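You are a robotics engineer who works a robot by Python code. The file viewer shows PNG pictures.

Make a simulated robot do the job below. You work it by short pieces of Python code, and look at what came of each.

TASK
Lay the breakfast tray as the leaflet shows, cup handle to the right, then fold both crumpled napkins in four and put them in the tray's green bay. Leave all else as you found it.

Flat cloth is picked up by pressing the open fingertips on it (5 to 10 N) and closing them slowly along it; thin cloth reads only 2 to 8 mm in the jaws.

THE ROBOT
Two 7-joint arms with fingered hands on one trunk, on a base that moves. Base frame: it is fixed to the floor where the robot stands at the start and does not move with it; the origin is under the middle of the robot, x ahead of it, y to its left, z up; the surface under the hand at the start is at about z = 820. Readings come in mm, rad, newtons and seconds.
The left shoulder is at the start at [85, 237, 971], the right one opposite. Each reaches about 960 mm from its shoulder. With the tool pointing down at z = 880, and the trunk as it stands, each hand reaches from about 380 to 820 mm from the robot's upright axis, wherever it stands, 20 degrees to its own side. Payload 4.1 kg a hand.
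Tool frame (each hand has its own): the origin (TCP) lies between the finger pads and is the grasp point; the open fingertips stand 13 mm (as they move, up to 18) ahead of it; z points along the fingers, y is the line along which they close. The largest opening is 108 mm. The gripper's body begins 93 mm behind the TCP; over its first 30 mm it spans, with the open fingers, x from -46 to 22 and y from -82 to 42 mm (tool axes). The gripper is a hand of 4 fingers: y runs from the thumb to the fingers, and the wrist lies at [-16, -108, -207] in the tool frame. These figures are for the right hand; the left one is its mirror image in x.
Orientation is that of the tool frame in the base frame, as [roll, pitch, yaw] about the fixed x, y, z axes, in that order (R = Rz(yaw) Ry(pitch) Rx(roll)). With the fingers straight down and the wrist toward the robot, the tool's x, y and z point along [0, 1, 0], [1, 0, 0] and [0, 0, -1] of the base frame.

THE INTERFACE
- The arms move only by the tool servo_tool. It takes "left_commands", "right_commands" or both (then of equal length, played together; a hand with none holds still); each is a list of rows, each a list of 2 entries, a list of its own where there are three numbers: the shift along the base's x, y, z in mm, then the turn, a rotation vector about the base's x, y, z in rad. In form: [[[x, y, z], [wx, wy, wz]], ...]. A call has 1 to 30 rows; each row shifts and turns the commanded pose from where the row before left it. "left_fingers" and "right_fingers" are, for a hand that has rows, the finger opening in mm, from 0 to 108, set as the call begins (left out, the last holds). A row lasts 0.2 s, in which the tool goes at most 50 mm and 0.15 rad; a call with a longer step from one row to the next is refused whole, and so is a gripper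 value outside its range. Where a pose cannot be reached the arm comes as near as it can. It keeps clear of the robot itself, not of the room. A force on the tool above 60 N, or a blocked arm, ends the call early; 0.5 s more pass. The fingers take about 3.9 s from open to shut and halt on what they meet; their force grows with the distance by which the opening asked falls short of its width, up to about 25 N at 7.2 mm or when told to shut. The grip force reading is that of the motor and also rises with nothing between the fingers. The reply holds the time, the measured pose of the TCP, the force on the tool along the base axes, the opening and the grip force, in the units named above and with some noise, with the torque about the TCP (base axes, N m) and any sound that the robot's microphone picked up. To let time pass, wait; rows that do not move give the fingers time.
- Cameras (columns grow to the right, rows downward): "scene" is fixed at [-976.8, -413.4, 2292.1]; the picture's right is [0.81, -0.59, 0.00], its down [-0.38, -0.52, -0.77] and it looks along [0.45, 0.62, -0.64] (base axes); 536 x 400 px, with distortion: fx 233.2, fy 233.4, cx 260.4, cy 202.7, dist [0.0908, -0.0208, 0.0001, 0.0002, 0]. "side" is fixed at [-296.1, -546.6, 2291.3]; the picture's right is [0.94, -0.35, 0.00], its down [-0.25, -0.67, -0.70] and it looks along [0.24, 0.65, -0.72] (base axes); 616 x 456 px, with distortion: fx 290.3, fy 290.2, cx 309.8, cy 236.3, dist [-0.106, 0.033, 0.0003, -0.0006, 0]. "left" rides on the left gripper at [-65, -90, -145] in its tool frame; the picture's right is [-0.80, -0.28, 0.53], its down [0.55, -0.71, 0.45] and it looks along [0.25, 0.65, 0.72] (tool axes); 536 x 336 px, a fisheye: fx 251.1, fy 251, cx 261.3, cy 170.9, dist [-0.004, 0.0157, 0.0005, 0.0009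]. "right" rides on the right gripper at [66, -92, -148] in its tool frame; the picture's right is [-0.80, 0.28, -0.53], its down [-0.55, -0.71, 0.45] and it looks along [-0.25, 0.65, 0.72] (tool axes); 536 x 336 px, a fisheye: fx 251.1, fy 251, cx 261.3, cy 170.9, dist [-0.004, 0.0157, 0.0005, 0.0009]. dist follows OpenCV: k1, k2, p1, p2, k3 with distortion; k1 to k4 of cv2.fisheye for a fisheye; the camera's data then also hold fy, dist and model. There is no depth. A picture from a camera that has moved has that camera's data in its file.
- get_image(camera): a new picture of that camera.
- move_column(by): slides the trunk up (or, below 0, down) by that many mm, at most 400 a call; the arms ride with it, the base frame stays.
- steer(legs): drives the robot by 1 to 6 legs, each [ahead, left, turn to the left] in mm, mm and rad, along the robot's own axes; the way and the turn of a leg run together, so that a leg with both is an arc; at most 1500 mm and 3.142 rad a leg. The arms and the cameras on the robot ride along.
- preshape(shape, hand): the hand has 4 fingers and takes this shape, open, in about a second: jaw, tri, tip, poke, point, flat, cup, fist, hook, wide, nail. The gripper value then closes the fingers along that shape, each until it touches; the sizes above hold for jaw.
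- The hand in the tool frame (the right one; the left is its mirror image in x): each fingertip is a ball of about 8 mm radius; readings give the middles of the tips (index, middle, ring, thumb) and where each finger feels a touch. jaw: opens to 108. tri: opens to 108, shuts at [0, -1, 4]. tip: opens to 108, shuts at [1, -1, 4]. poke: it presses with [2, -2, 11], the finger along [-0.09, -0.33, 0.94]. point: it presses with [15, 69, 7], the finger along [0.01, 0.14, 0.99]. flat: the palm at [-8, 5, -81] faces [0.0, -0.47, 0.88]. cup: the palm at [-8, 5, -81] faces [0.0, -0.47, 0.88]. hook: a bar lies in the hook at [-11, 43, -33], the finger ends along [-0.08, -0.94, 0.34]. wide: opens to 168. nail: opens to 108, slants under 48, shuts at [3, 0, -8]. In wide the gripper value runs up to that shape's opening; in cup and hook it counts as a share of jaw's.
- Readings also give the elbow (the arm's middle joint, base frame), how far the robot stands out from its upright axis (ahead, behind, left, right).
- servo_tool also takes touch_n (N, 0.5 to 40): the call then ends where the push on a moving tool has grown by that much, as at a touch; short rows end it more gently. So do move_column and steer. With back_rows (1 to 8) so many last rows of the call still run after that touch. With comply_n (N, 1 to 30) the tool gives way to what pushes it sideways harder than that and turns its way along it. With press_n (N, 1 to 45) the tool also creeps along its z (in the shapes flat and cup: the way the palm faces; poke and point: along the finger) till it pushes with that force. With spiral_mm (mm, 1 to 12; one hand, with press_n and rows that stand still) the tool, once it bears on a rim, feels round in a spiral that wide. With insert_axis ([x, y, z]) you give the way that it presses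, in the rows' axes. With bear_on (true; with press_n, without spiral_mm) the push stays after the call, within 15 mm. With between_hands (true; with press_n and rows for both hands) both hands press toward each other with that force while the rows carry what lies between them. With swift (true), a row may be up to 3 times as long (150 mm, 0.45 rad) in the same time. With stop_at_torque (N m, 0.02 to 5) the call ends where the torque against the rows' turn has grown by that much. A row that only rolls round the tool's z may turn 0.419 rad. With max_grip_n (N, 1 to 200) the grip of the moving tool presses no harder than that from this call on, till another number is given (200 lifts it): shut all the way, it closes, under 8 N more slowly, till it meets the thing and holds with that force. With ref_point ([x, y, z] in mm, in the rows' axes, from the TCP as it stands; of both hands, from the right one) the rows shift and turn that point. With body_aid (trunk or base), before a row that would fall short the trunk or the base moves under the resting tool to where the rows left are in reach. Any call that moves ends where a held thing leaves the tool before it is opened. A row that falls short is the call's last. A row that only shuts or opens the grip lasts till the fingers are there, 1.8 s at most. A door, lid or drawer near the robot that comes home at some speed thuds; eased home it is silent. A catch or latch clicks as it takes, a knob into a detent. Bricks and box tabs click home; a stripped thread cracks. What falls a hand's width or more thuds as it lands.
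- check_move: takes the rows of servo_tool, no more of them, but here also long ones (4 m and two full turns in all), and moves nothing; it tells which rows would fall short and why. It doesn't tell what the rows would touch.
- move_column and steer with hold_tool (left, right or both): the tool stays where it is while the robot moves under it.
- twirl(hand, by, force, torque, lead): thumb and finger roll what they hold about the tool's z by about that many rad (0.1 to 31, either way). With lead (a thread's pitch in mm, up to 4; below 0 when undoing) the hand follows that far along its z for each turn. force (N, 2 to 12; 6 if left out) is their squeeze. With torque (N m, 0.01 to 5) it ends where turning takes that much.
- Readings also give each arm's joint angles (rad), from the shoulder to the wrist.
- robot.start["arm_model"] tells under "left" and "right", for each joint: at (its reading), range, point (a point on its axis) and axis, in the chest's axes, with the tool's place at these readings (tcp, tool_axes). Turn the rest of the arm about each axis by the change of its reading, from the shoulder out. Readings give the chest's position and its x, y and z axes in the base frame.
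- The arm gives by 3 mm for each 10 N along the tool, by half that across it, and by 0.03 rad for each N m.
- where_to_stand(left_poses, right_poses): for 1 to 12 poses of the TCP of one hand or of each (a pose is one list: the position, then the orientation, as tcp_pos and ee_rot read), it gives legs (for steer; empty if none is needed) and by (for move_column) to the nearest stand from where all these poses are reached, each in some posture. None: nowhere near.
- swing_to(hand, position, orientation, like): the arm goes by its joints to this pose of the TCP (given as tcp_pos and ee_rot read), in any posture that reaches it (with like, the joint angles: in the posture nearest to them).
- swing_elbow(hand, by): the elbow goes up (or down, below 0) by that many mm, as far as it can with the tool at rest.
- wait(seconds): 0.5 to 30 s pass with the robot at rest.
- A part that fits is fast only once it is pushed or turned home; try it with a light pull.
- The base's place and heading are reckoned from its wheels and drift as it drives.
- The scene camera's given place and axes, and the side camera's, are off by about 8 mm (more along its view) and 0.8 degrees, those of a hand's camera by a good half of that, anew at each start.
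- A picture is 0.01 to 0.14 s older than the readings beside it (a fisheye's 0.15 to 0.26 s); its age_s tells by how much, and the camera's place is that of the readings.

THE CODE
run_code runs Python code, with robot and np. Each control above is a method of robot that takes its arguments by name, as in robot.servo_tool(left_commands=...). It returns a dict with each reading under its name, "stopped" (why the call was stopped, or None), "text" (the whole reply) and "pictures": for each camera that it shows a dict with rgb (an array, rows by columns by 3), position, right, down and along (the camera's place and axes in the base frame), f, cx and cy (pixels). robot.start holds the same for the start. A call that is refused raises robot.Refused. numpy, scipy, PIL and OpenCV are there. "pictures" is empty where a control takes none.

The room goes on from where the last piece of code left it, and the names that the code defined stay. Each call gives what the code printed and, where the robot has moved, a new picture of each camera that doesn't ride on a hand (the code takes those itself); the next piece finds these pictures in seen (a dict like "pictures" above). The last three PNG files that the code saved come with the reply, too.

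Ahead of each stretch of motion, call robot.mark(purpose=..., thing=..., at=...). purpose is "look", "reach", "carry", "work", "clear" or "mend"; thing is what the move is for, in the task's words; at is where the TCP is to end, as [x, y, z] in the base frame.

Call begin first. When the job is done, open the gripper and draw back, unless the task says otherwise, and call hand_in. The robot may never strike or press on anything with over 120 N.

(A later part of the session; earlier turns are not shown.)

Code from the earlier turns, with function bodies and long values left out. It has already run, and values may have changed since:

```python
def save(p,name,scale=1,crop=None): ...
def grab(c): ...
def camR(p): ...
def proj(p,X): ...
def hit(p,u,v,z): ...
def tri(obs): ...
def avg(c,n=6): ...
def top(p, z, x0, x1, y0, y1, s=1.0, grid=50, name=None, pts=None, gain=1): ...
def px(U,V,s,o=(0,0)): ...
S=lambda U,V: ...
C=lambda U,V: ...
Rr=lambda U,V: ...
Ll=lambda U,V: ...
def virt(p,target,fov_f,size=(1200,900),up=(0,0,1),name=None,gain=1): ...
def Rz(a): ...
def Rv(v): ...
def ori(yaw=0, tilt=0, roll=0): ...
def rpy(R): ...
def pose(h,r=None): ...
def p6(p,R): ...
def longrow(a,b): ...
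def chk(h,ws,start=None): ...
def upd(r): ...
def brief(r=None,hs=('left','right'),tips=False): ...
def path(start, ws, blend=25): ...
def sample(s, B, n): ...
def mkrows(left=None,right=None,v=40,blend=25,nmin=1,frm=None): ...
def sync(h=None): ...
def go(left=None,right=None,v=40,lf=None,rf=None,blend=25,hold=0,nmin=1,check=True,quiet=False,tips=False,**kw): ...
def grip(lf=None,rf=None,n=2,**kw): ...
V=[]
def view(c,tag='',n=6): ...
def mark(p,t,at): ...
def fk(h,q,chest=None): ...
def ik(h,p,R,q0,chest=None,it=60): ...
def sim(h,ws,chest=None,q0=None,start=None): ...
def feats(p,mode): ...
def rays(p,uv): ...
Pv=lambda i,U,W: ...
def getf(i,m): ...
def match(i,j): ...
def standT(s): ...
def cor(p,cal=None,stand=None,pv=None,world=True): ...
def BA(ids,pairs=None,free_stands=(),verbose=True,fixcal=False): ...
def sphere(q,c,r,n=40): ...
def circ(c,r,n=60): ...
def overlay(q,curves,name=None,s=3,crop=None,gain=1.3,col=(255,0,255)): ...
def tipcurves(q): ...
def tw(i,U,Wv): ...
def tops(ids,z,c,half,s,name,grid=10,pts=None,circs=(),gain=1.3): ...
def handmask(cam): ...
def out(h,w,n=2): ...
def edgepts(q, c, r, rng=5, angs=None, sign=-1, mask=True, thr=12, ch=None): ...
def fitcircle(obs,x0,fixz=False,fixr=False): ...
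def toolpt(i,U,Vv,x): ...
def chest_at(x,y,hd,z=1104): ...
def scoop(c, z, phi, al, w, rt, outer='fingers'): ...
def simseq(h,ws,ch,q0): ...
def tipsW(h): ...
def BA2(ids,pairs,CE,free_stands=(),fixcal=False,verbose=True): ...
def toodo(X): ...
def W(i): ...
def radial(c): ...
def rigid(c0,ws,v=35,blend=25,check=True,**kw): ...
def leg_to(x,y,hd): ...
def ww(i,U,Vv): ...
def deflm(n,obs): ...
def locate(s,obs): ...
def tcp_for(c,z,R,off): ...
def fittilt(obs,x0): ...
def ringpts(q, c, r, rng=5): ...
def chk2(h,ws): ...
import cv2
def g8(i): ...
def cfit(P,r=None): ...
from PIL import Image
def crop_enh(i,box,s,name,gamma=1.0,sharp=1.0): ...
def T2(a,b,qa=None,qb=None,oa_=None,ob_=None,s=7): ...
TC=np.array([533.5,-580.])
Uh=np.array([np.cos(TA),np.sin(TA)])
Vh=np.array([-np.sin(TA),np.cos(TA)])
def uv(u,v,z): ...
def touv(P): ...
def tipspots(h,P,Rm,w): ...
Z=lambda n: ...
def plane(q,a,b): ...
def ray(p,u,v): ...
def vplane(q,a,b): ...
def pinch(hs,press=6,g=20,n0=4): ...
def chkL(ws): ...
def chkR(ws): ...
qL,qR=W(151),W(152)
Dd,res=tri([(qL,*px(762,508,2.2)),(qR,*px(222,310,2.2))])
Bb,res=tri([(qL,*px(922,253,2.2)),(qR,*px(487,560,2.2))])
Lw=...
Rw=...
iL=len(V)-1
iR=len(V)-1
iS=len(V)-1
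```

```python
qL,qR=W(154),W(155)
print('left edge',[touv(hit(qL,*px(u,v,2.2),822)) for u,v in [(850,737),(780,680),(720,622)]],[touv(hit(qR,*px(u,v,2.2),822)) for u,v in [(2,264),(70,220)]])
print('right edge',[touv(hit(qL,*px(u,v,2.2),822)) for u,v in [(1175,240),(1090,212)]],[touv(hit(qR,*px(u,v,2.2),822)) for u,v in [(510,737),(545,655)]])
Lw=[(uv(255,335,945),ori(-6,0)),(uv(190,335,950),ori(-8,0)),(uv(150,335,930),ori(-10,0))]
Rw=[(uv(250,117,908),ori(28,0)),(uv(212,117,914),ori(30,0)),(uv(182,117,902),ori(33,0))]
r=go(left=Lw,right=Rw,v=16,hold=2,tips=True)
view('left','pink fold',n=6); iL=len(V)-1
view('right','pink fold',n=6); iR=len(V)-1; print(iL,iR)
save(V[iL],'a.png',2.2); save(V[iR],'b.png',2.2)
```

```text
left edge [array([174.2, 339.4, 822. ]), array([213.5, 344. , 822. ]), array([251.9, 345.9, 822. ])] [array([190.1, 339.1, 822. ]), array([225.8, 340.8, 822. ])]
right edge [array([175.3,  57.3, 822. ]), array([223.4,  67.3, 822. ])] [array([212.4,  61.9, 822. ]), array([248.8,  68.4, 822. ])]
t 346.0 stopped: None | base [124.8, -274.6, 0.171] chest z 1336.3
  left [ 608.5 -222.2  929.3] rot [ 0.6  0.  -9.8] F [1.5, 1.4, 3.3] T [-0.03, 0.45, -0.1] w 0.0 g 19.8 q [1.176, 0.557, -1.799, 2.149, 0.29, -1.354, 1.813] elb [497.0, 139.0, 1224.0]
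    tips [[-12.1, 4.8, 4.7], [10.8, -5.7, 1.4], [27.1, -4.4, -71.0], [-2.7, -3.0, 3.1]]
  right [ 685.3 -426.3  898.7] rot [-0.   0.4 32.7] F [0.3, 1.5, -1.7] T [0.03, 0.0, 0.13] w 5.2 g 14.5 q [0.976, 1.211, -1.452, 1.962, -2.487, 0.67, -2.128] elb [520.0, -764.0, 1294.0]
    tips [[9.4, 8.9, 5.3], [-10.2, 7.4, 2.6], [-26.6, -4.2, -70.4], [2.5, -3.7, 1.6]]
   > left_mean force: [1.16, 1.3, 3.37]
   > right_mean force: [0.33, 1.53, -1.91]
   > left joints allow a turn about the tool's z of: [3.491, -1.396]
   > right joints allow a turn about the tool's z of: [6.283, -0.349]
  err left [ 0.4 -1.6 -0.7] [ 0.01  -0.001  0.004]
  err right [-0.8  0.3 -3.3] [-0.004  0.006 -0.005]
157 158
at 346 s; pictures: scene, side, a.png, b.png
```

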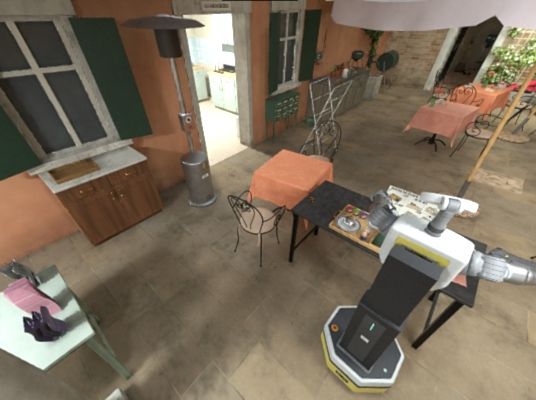

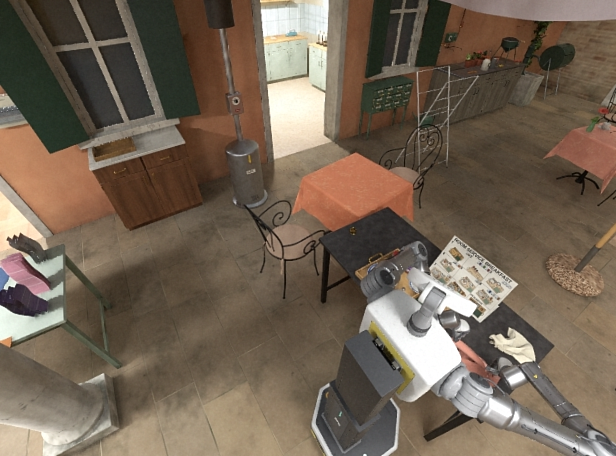

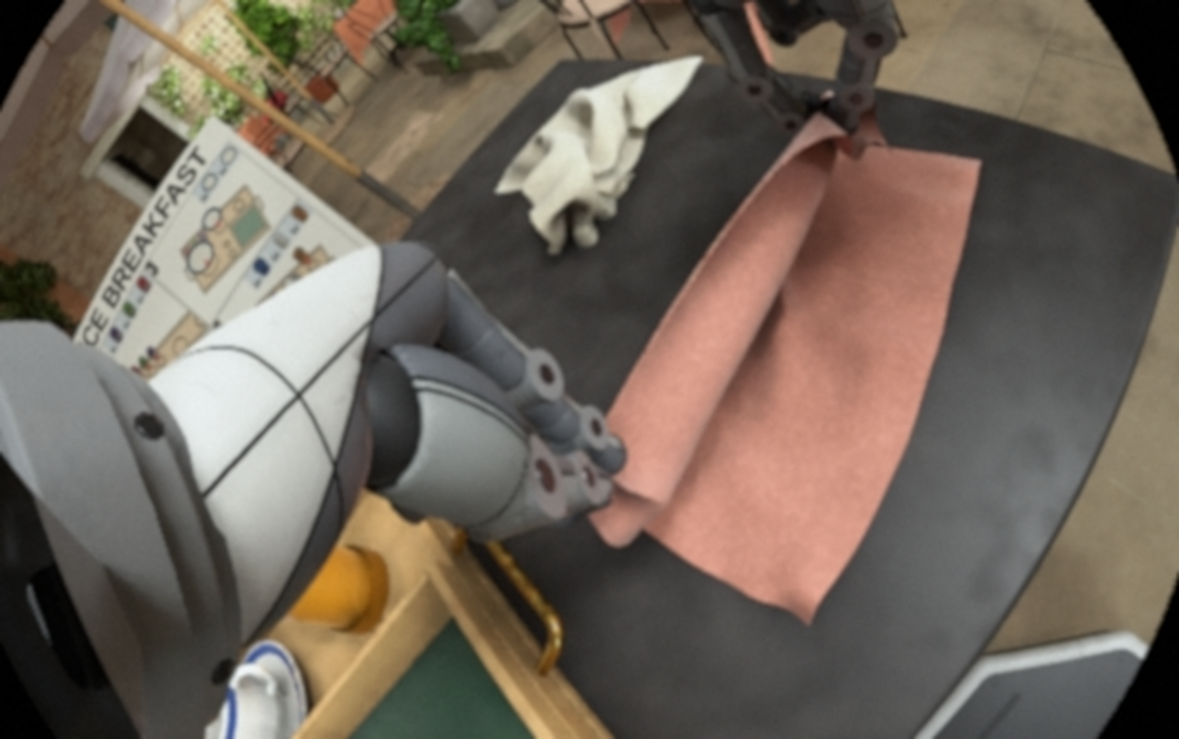

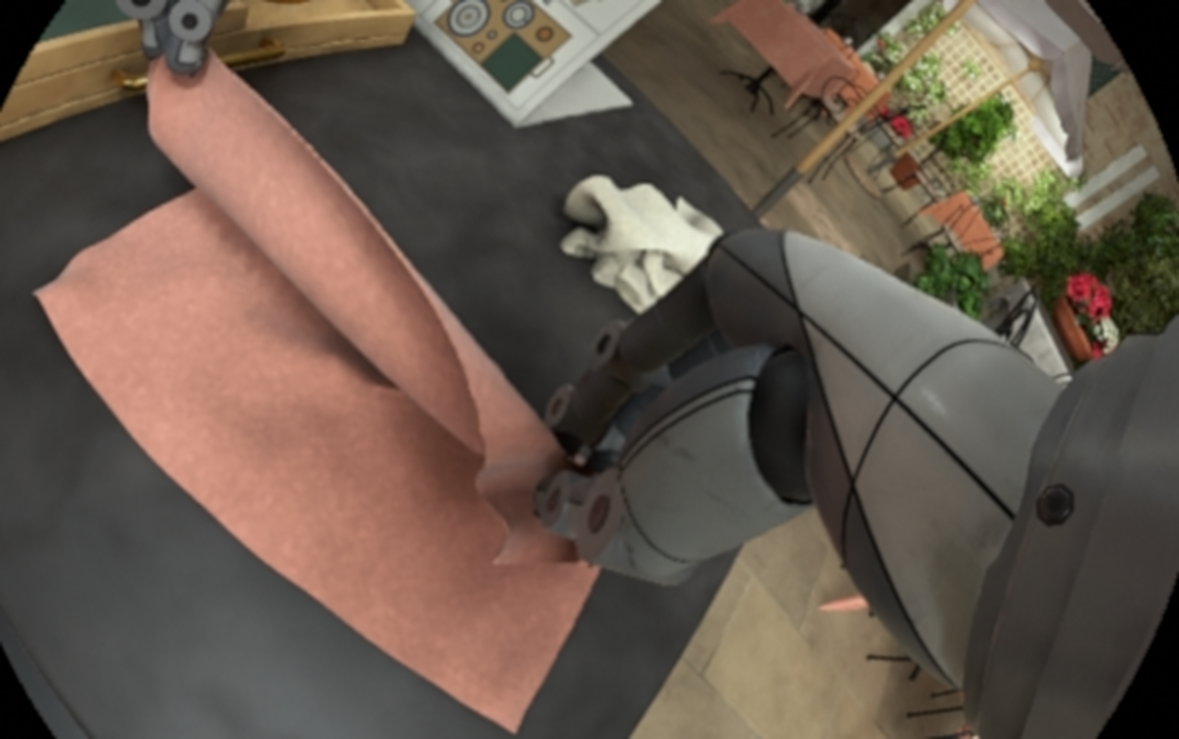

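```python
qL,qR=W(157),W(158)
for nm,a_,b_ in [('D',(808,625),(33,293)),('B',(981,160),(515,732)),('Ctip',(886,146),(497,562)),('kink',(857,157),(481,490))]:
    X,res=tri([(qL,*px(*a_,2.2)),(qR,*px(*b_,2.2))]); print(nm,touv(X),res)
print([touv(hit(qL,*px(u,v,2.2),822)) for u,v in [(870,525),(915,420),(950,310),(650,532),(890,147)]])
print(touv(pose('left')[0]),touv(pose('right')[0]))
crop_enh(157,(340,20,450,110),8,'a.png',1,1.0); crop_enh(158,(40,0,140,100),8,'b.png',1,1.0)
```

```text
D [ 73.8 327.1 820.8] [array([-0.5, -0.2]), array([-0.4,  0.4])]
B [128.1  46.  820.3] [array([-0.3, -0.1]), array([-0.2,  0.4])]
Ctip [153.6 116.  881.5] [array([0.9, 0.3]), array([ 0.9, -1.1])]
kink [159.9 137.4 891.6] [array([-0.6, -0.3]), array([-0.6,  0.7])]
[array([ 78.9, 274. , 822. ]), array([ 89.1, 220.1, 822. ]), array([102.3, 157.7, 822. ]), array([168.9, 343.2, 822. ]), array([187.7,  59.4, 822. ])]
[150.1 333.3 929.3] [181.3 117.5 898.7]
at 346 s; pictures: a.png, b.png
```

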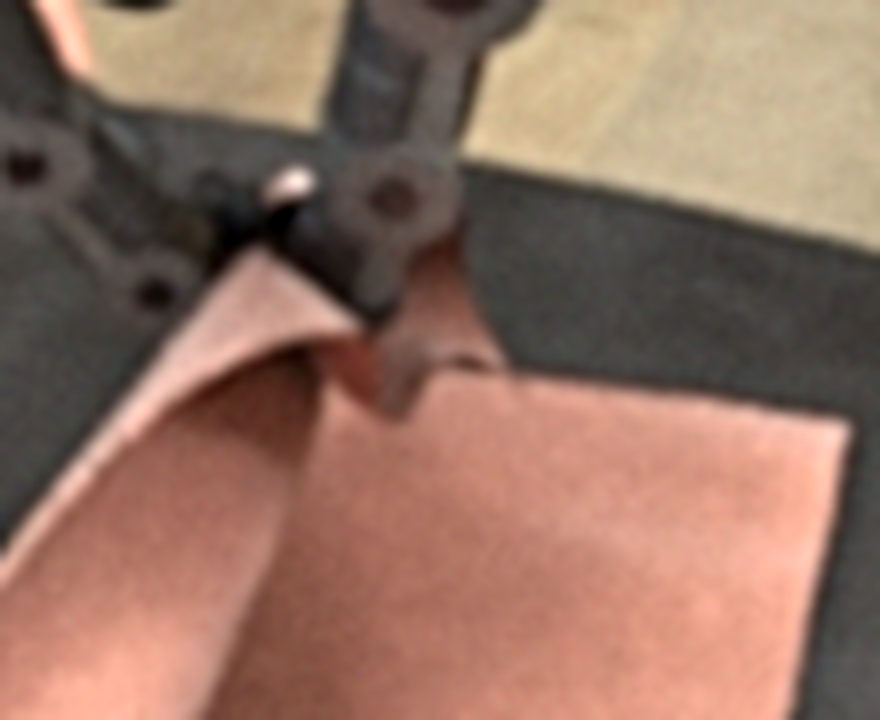

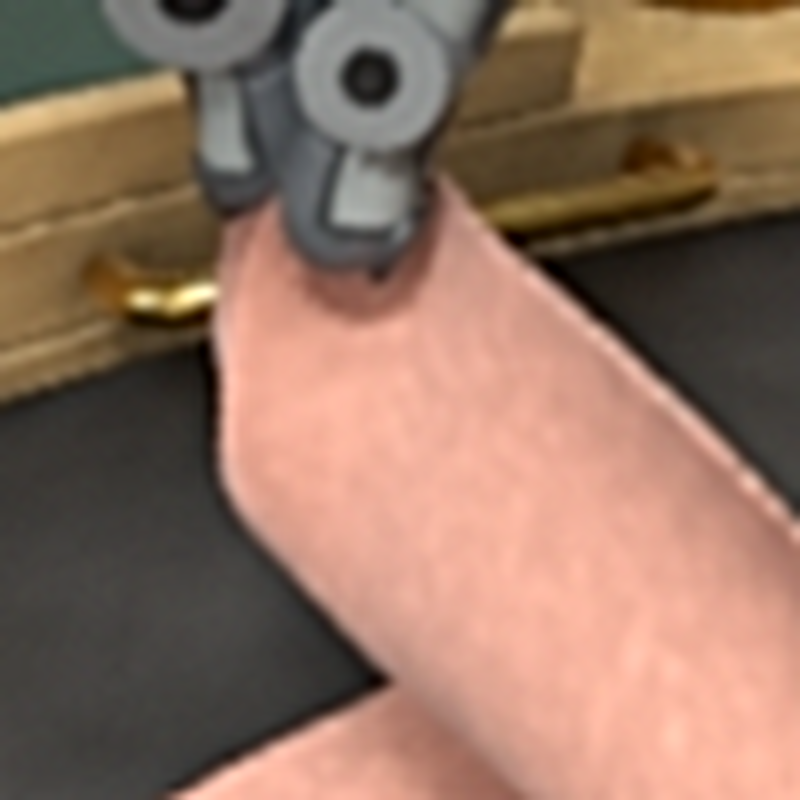

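```python
mark('work','pink napkin',list(uv(98,315,843)))
Lw=[(uv(112,322,888),ori(-5,0)),(uv(97,316,843),ori(-2,0))]
Rw=[(uv(178,111,875),ori(38,0)),(uv(178,108,846),ori(42,0))]
r=go(left=Lw,right=Rw,v=12,hold=2,tips=True)
view('left','pink fold down',n=6); iL=len(V)-1
view('right','pink fold down',n=6); iR=len(V)-1; print(iL,iR)
crop_enh(iL,(200,0,536,336),3.2,'a.png',1,0.8); crop_enh(iR,(0,0,336,336),3.2,'b.png',1,0.8)
```

```text
t 349.1 stopped: None | base [124.8, -274.6, 0.171] chest z 1336.6
  left [ 560.2 -251.7  841.9] rot [ 0.4  0.  -1.9] F [-0.3, 1.1, 3.1] T [-0.11, 0.19, -0.08] w 0.0 g 20.2 q [1.005, 0.384, -1.895, 2.0, 0.145, -1.478, 1.988] elb [476.0, 92.0, 1143.0]
    tips [[-12.1, 4.8, 4.7], [10.8, -5.7, 1.4], [27.1, -4.4, -71.0], [-2.7, -3.0, 3.1]]
  right [ 683.2 -435.7  842.6] rot [-0.2  0.5 41.9] F [-2.5, 0.5, -0.7] T [0.17, -0.29, 0.1] w 5.2 g 13.9 q [0.958, 1.157, -1.564, 1.808, -2.484, 0.449, -2.288] elb [526.0, -753.0, 1274.0]
    tips [[9.4, 8.9, 5.3], [-10.2, 7.4, 2.6], [-26.6, -4.2, -70.4], [2.5, -3.7, 1.6]]
   > left_mean force: [-0.22, 1.21, 3.55]
   > right_mean force: [-2.43, 0.52, -0.75]
   > left joints allow a turn about the tool's z of: [3.84, -1.222]
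   > right joints allow a turn about the tool's z of: [6.283, -1.396]
  err left [-0.2 -1.2 -1.1] [0.007 0.    0.002]
  err right [-1.   0.6 -3.4] [-0.008  0.004 -0.002]
159 160
at 349 s; pictures: scene, side, a.png, b.png
```

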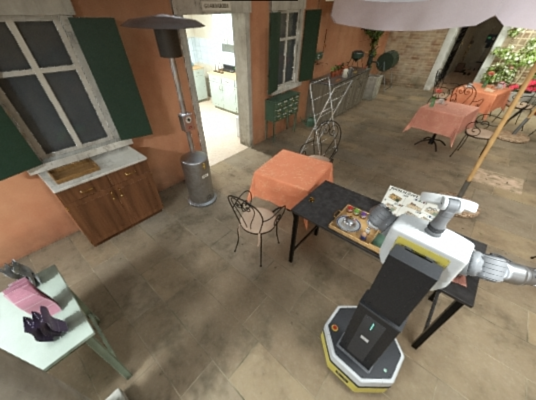

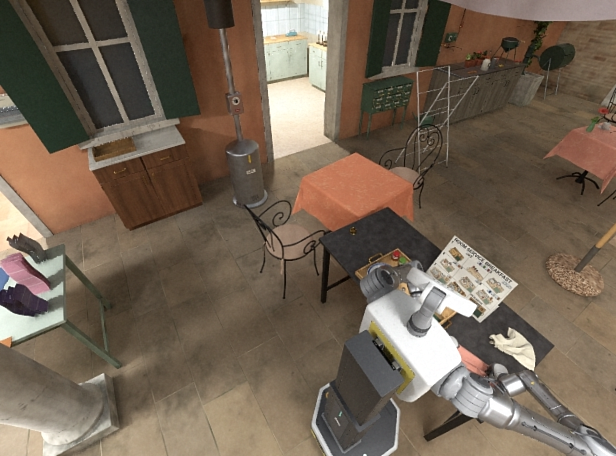

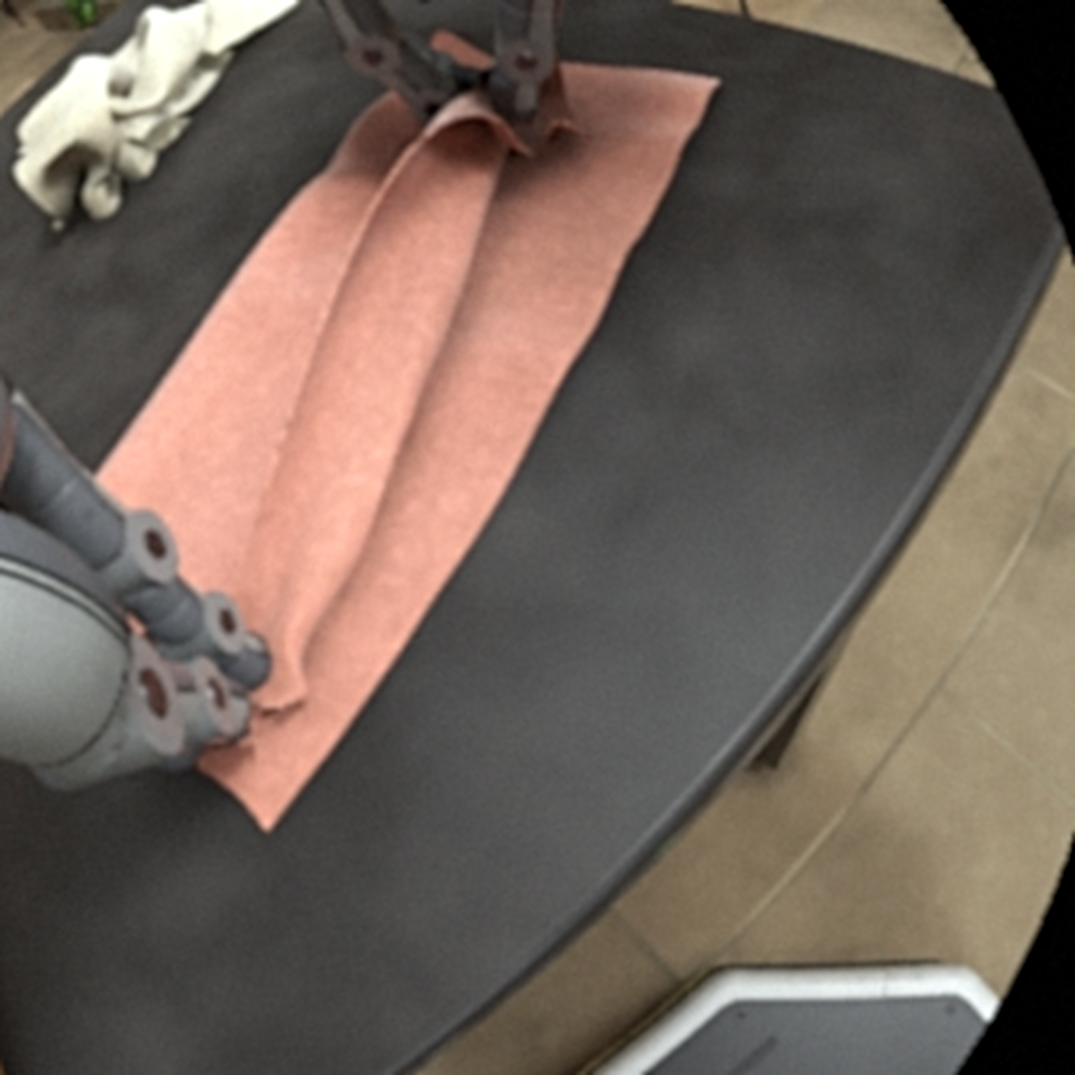

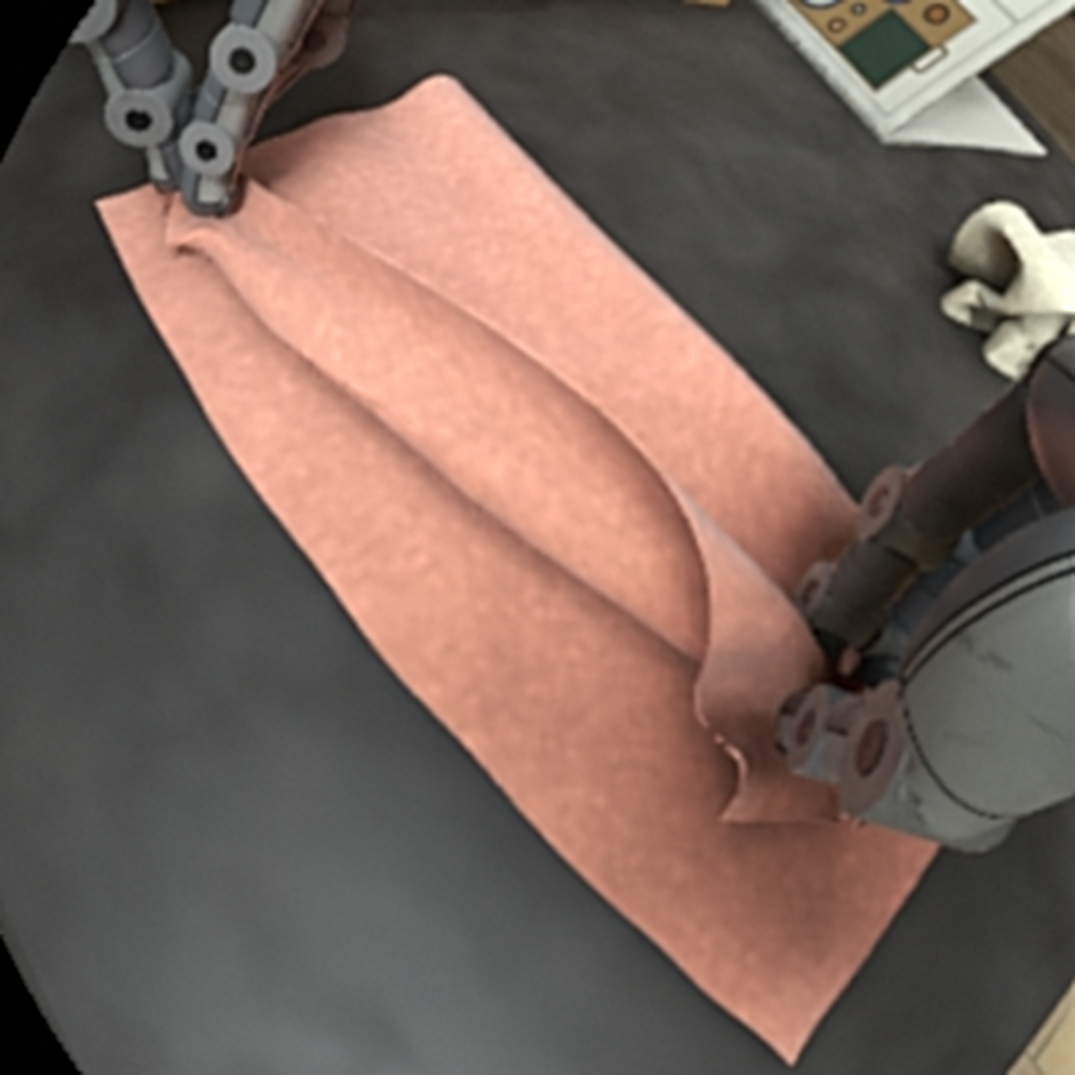

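```python
mark('clear','pink napkin',list(uv(178,108,890)))
r=out('right',44,2)
r=go(right=[(uv(172,104,890),ori(42,0))],v=15,hold=2)
view('left','pink rel R',n=6); iL=len(V)-1
view('right','pink rel R',n=6); iR=len(V)-1; print(iL,iR)
crop_enh(iL,(200,0,536,336),3.2,'a.png',1,0.8); crop_enh(iR,(0,0,336,336),3.2,'b.png',1,0.8)
```

```text
t 352.7 stopped: None | base [124.8, -274.6, 0.171] chest z 1336.6
  right [ 678.  -440.8  886.1] rot [-0.2  0.5 41.9] F [-1.1, 2.2, -0.7] T [-0.24, -0.33, -0.24] w 43.5 g 0.1 q [1.026, 1.237, -1.578, 1.906, -2.41, 0.478, -2.313] elb [520.0, -767.0, 1308.0]
   > left_mean force: [-1.67, 1.6, 2.42]
   > right_mean force: [-1.43, 2.18, -0.73]
   > right joints allow a turn about the tool's z of: [6.283, -0.175]
  err right [-1.2  0.7 -3.9] [-0.008  0.004 -0.002]
161 162
at 353 s; pictures: scene, side, a.png, b.png
```

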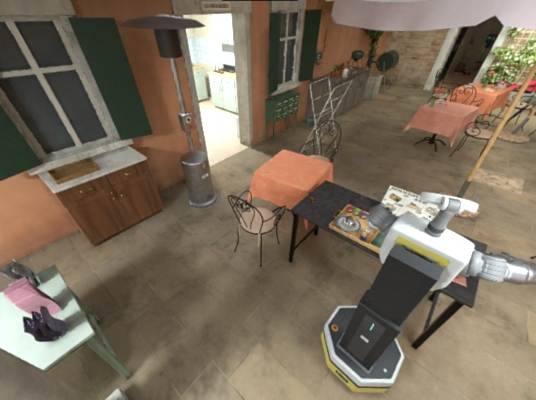

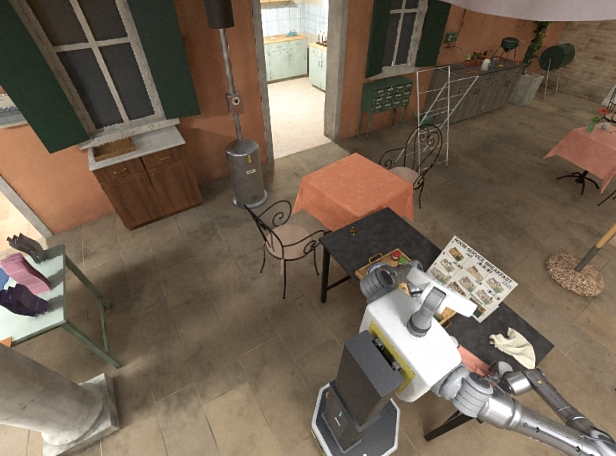

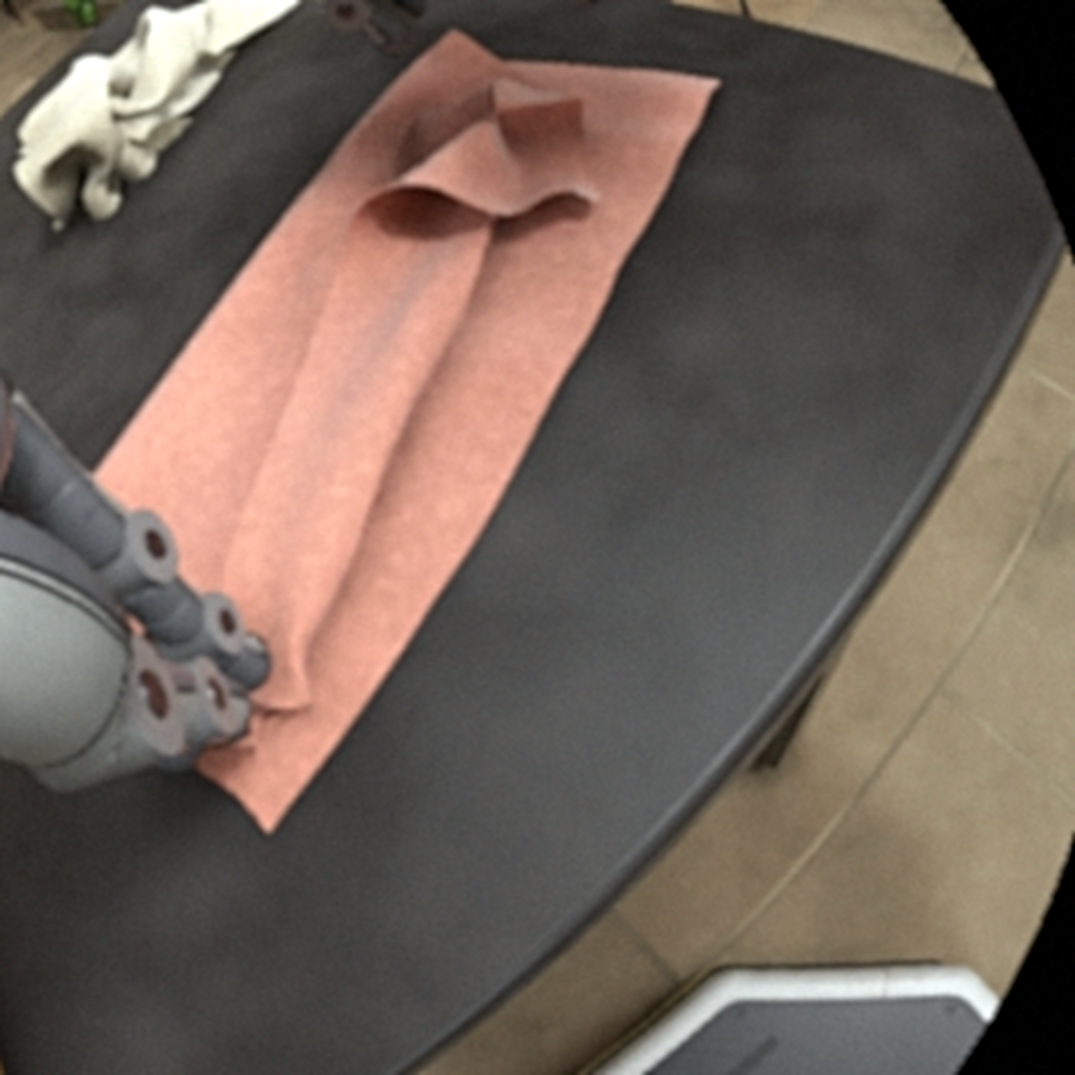

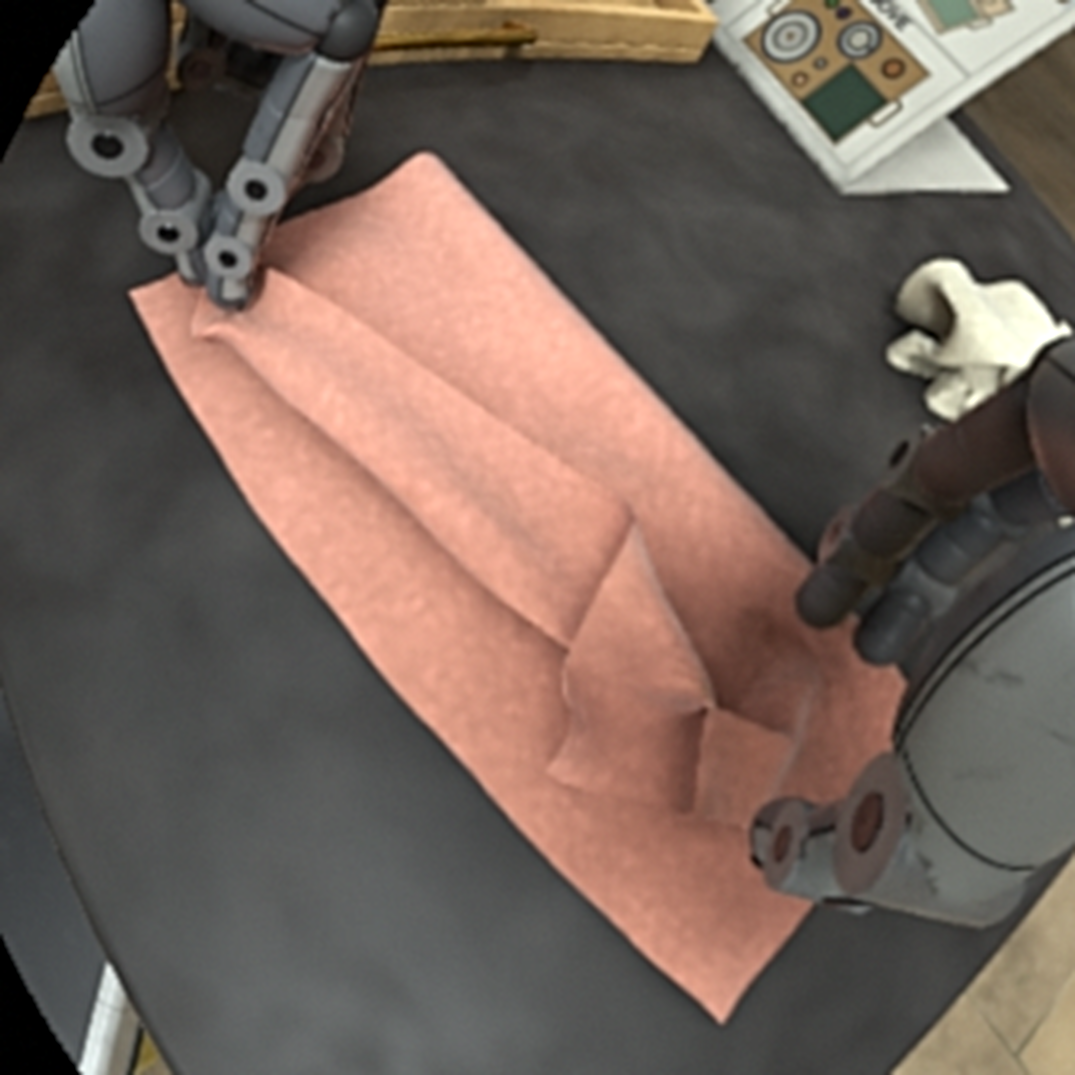

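```python
view('left','pink rel R',n=16); view('right','pink rel R',n=16); iL,iR=len(V)-2,len(V)-1; print(iL,iR)
crop_enh(iL,(295,0,415,90),9,'a.png',1,1.2); crop_enh(iR,(150,145,280,275),8,'b.png',1,1.2)
```

```text
163 164
at 353 s; pictures: a.png, b.png
```

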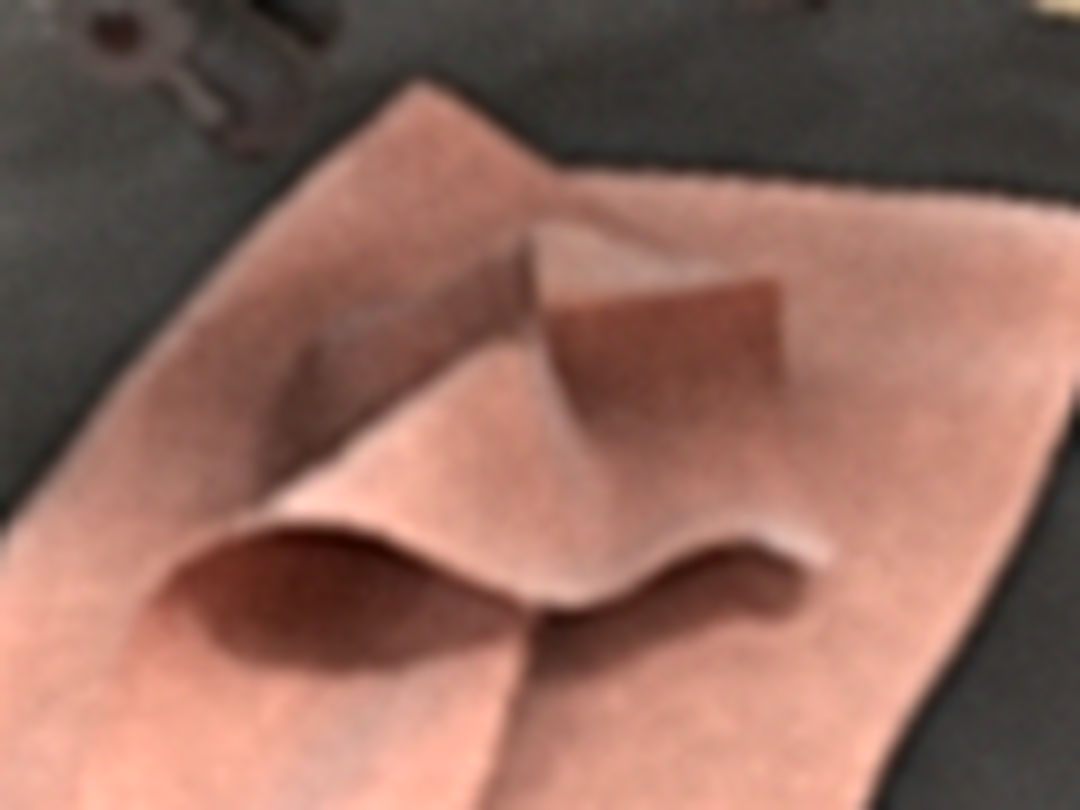

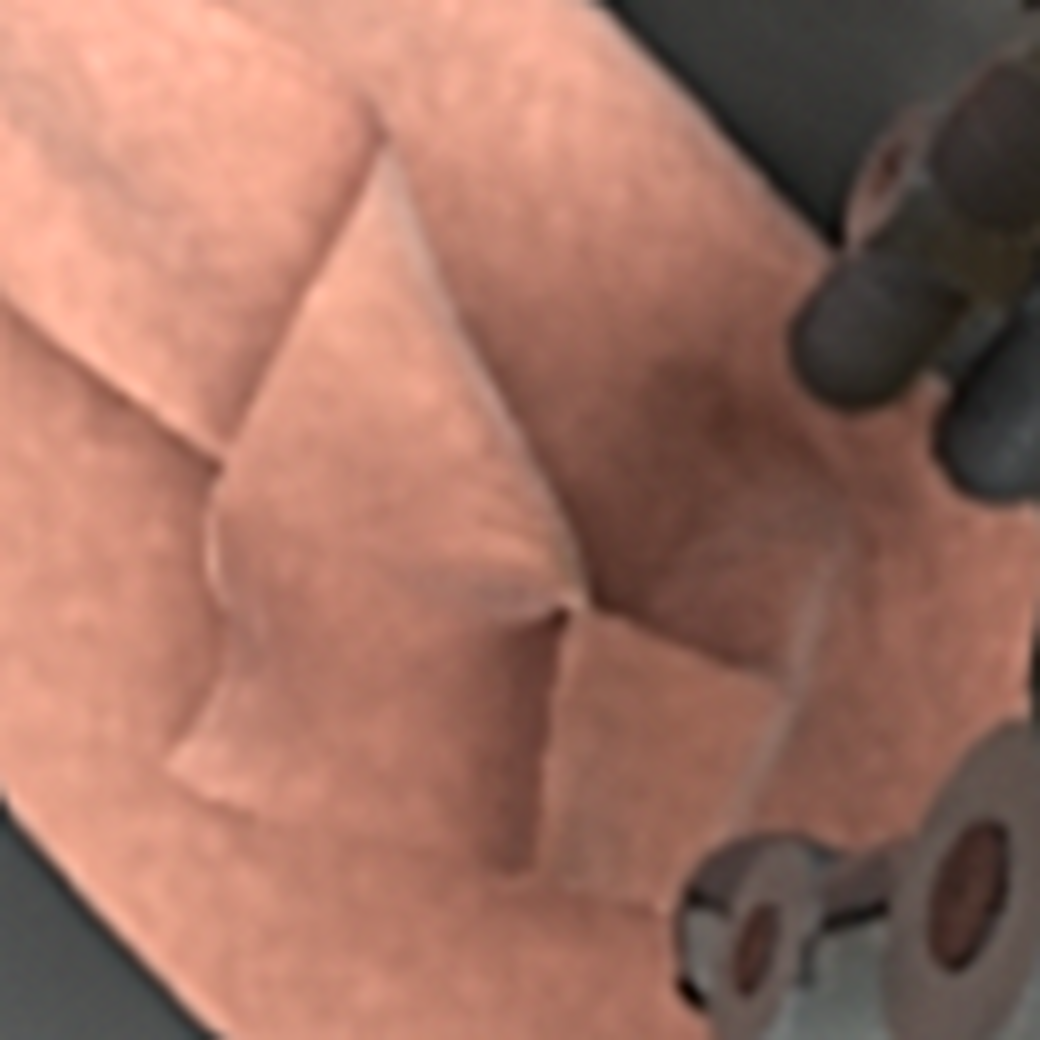

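```python
qL,qR=W(163),W(164)
oa=(295,0); ob=(150,145)
F={}
for nm,a_,b_ in [('tip',(830,557),(168,770)),('tiparch',(745,530),(228,690)),('valley',(560,608),(212,520)),('cross',(530,612),(220,462)),('tunnel',(300,520),(350,210)),('loopend',(165,580),(385,130)),('apex',(535,325),(580,603)),('wall',(778,282),(537,875)),('apex2',(535,232),(785,690)),('foldend',(425,82),(1040,520))]:
    X,res=tri([(qL,*px(*a_,9,oa)),(qR,*px(*b_,8,ob))]); F[nm]=X; print(nm,touv(X),res)
def topuv(q,z,u0,u1,v0,v1,s,name,grid=20,gain=1.15,pts=()):
    us=np.arange(u1,u0,-1/s); vs=np.arange(v1,v0,-1/s)
    Vv,Uu=np.meshgrid(vs,us)
    X=np.stack([TC[0]+Uu*Uh[0]+Vv*Vh[0],TC[1]+Uu*Uh[1]+Vv*Vh[1],np.full_like(Uu,z)],-1)
    p_=proj(q,X.reshape(-1,3)).reshape(*Uu.shape,2).astype(np.float32)
    im=cv2.remap(np.asarray(q['rgb'],np.float32),p_[...,0],p_[...,1],cv2.INTER_CUBIC)
    im=im+0.8*(im-cv2.GaussianBlur(im,(0,0),1.6*s))
    im=np.clip(im*gain,0,255).astype(np.uint8).copy()
    ov=im.copy()
    for u_ in range(int(np.ceil(u0/grid))*grid,int(u1),grid):
        y=int((u1-u_)*s); cv2.line(ov,(0,y),(im.shape[1],y),(0,255,255),1)
    for v_ in range(int(np.ceil(v0/grid))*grid,int(v1),grid):
        x=int((v1-v_)*s); cv2.line(ov,(x,0),(x,im.shape[0]),(0,255,255),1)
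    im=cv2.addWeighted(im,0.8,ov,0.2,0)
    for u_ in range(int(np.ceil(u0/grid))*grid,int(u1),grid): cv2.putText(im,str(u_),(1,int((u1-u_)*s)-2),0,0.38,(255,255,0),1)
    for v_ in range(int(np.ceil(v0/grid))*grid,int(v1),grid): cv2.putText(im,str(v_),(int((v1-v_)*s)+1,11),0,0.38,(255,255,0),1)
    for P_ in pts:
        t_=touv(P_); cv2.circle(im,(int((v1-t_[1])*s),int((u1-t_[0])*s)),int(8*s),(0,0,255),1)
    if name: Image.fromarray(im).save(name)
    return im
_=topuv(qR,828,50,300,20,380,3.2,'b.png')
```

```text
tip [125.9 129.7 827.8] [array([-0.7, -0.1]), array([-0.4,  0.7])]
tiparch [134.8 133.3 831.4] [array([-1.2, -0.2]), array([-0.7,  1.2])]
valley [146.  151.3 829.6] [array([0.8, 0.2]), array([ 0.4, -0.9])]
cross [148.1 155.4 832. ] [array([-0.5, -0.1]), array([-0.3,  0.5])]
tunnel [165.6 168.5 851.6] [array([-2.5, -0.7]), array([-1.5,  2.6])]
loopend [180.1 178.2 845.4] [array([-0.8, -0.2]), array([-0.5,  0.8])]
apex [170.8 121.6 842.4] [array([-0.8, -0.2]), array([-0.5,  0.9])]
wall [150.4  99.9 838.9] [array([-0.7, -0.1]), array([-0.4,  0.8])]
apex2 [189.3 100.5 838.3] [array([-0.8, -0.2]), array([-0.5,  1. ])]
foldend [208.   98.6 861.3] [array([-6.3, -2.1]), array([-4.6,  7.2])]
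at 353 s; pictures: b.png
```

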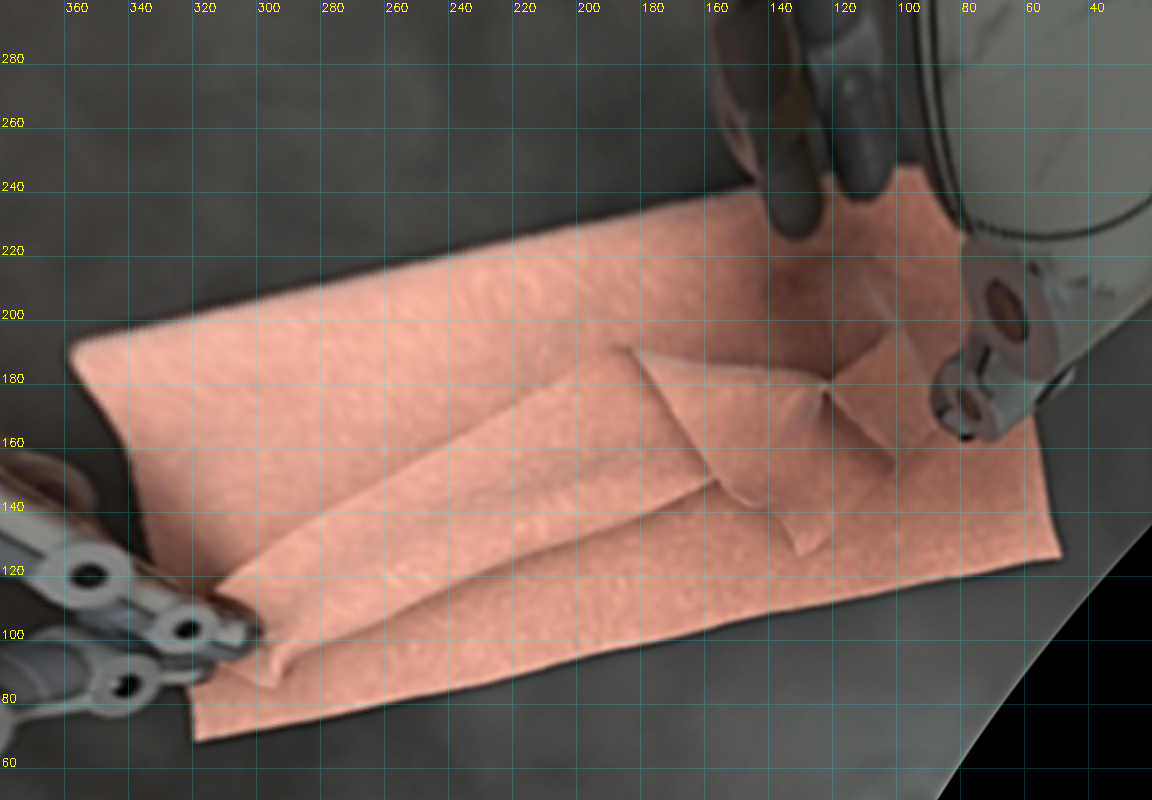

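```python
mark('mend','pink napkin',list(uv(82,317,836)))
def tcp_at(c,Rm,off): return np.array(c,float)-Rm@np.array(off,float)
FT=np.array([0,29.,4.])   # middle of the two finger tips at opening 44
R1=ori(0,-9)
pR=tcp_at(uv(141,127,848),R1,FT); print(touv(pR))
r=go(left=[(uv(80,319,840),ori(-2,0))],right=[(pR+[0,0,22],ori(12,-6)),(pR,R1)],v=12)
r=robot.servo_tool(left_commands=Z(6),press_n=9,bear_on=True); upd(r); brief(r,['left'],True)
view('left','pink mend',n=8); iL=len(V)-1
view('right','pink mend',n=8); iR=len(V)-1; print(iL,iR)
crop_enh(iL,(200,0,536,336),3.2,'a.png',1,0.8); crop_enh(iR,(0,0,336,336),3.2,'b.png',1,0.8)
```

```text
[113.6 133.  856.5]
t 357.6 stopped: None | base [124.8, -274.6, 0.171] chest z 1336.6
  left [ 543.8 -251.7  840.4] rot [ 0.4  0.  -1.9] F [2.3, 0.4, 3.3] T [0.06, 0.71, -0.01] w 0.0 g 20.5 q [0.981, 0.382, -1.908, 2.026, 0.12, -1.513, 1.995] elb [470.0, 93.0, 1134.0]
  right [ 614.4 -424.9  853.1] rot [-0.1  9.5  0.3] F [-0.3, 1.2, -0.5] T [-0.15, -0.21, 0.09] w 43.5 g 0.2 q [0.777, 1.056, -1.302, 2.07, -2.608, 1.236, -1.599] elb [513.0, -744.0, 1216.0]
   > left joints allow a turn about the tool's z of: [3.84, -1.047]
   > right joints allow a turn about the tool's z of: [5.934, -0.873]
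  err left [ 0.7 -0.4  0.4] [0.007 0.    0.002]
  err right [-1.5  0.8 -3.4] [-0.002  0.009  0.005]
t 359.3 stopped: None | base [124.8, -274.6, 0.171] chest z 1336.7
  left [ 544.  -251.7  835.7] rot [ 0.3 -0.1 -1.9] F [-0.7, 2.0, 7.2] T [-0.1, -0.21, 0.04] w 0.0 g 20.1 q [0.974, 0.38, -1.909, 2.011, 0.11, -1.503, 1.995] elb [468.0, 93.0, 1132.0]
    tips [[-12.1, 4.8, 4.7], [10.8, -5.7, 1.4], [27.1, -4.4, -71.0], [-2.7, -3.0, 3.1]]
   > left_mean force: [0.17, 1.7, 4.72]
   > left_still pressing with: 9
   > right_mean force: [-0.28, 1.03, -0.55]
   > left joints allow a turn about the tool's z of: [3.84, -1.047]
165 166
at 359 s; pictures: scene, side, a.png, b.png
```

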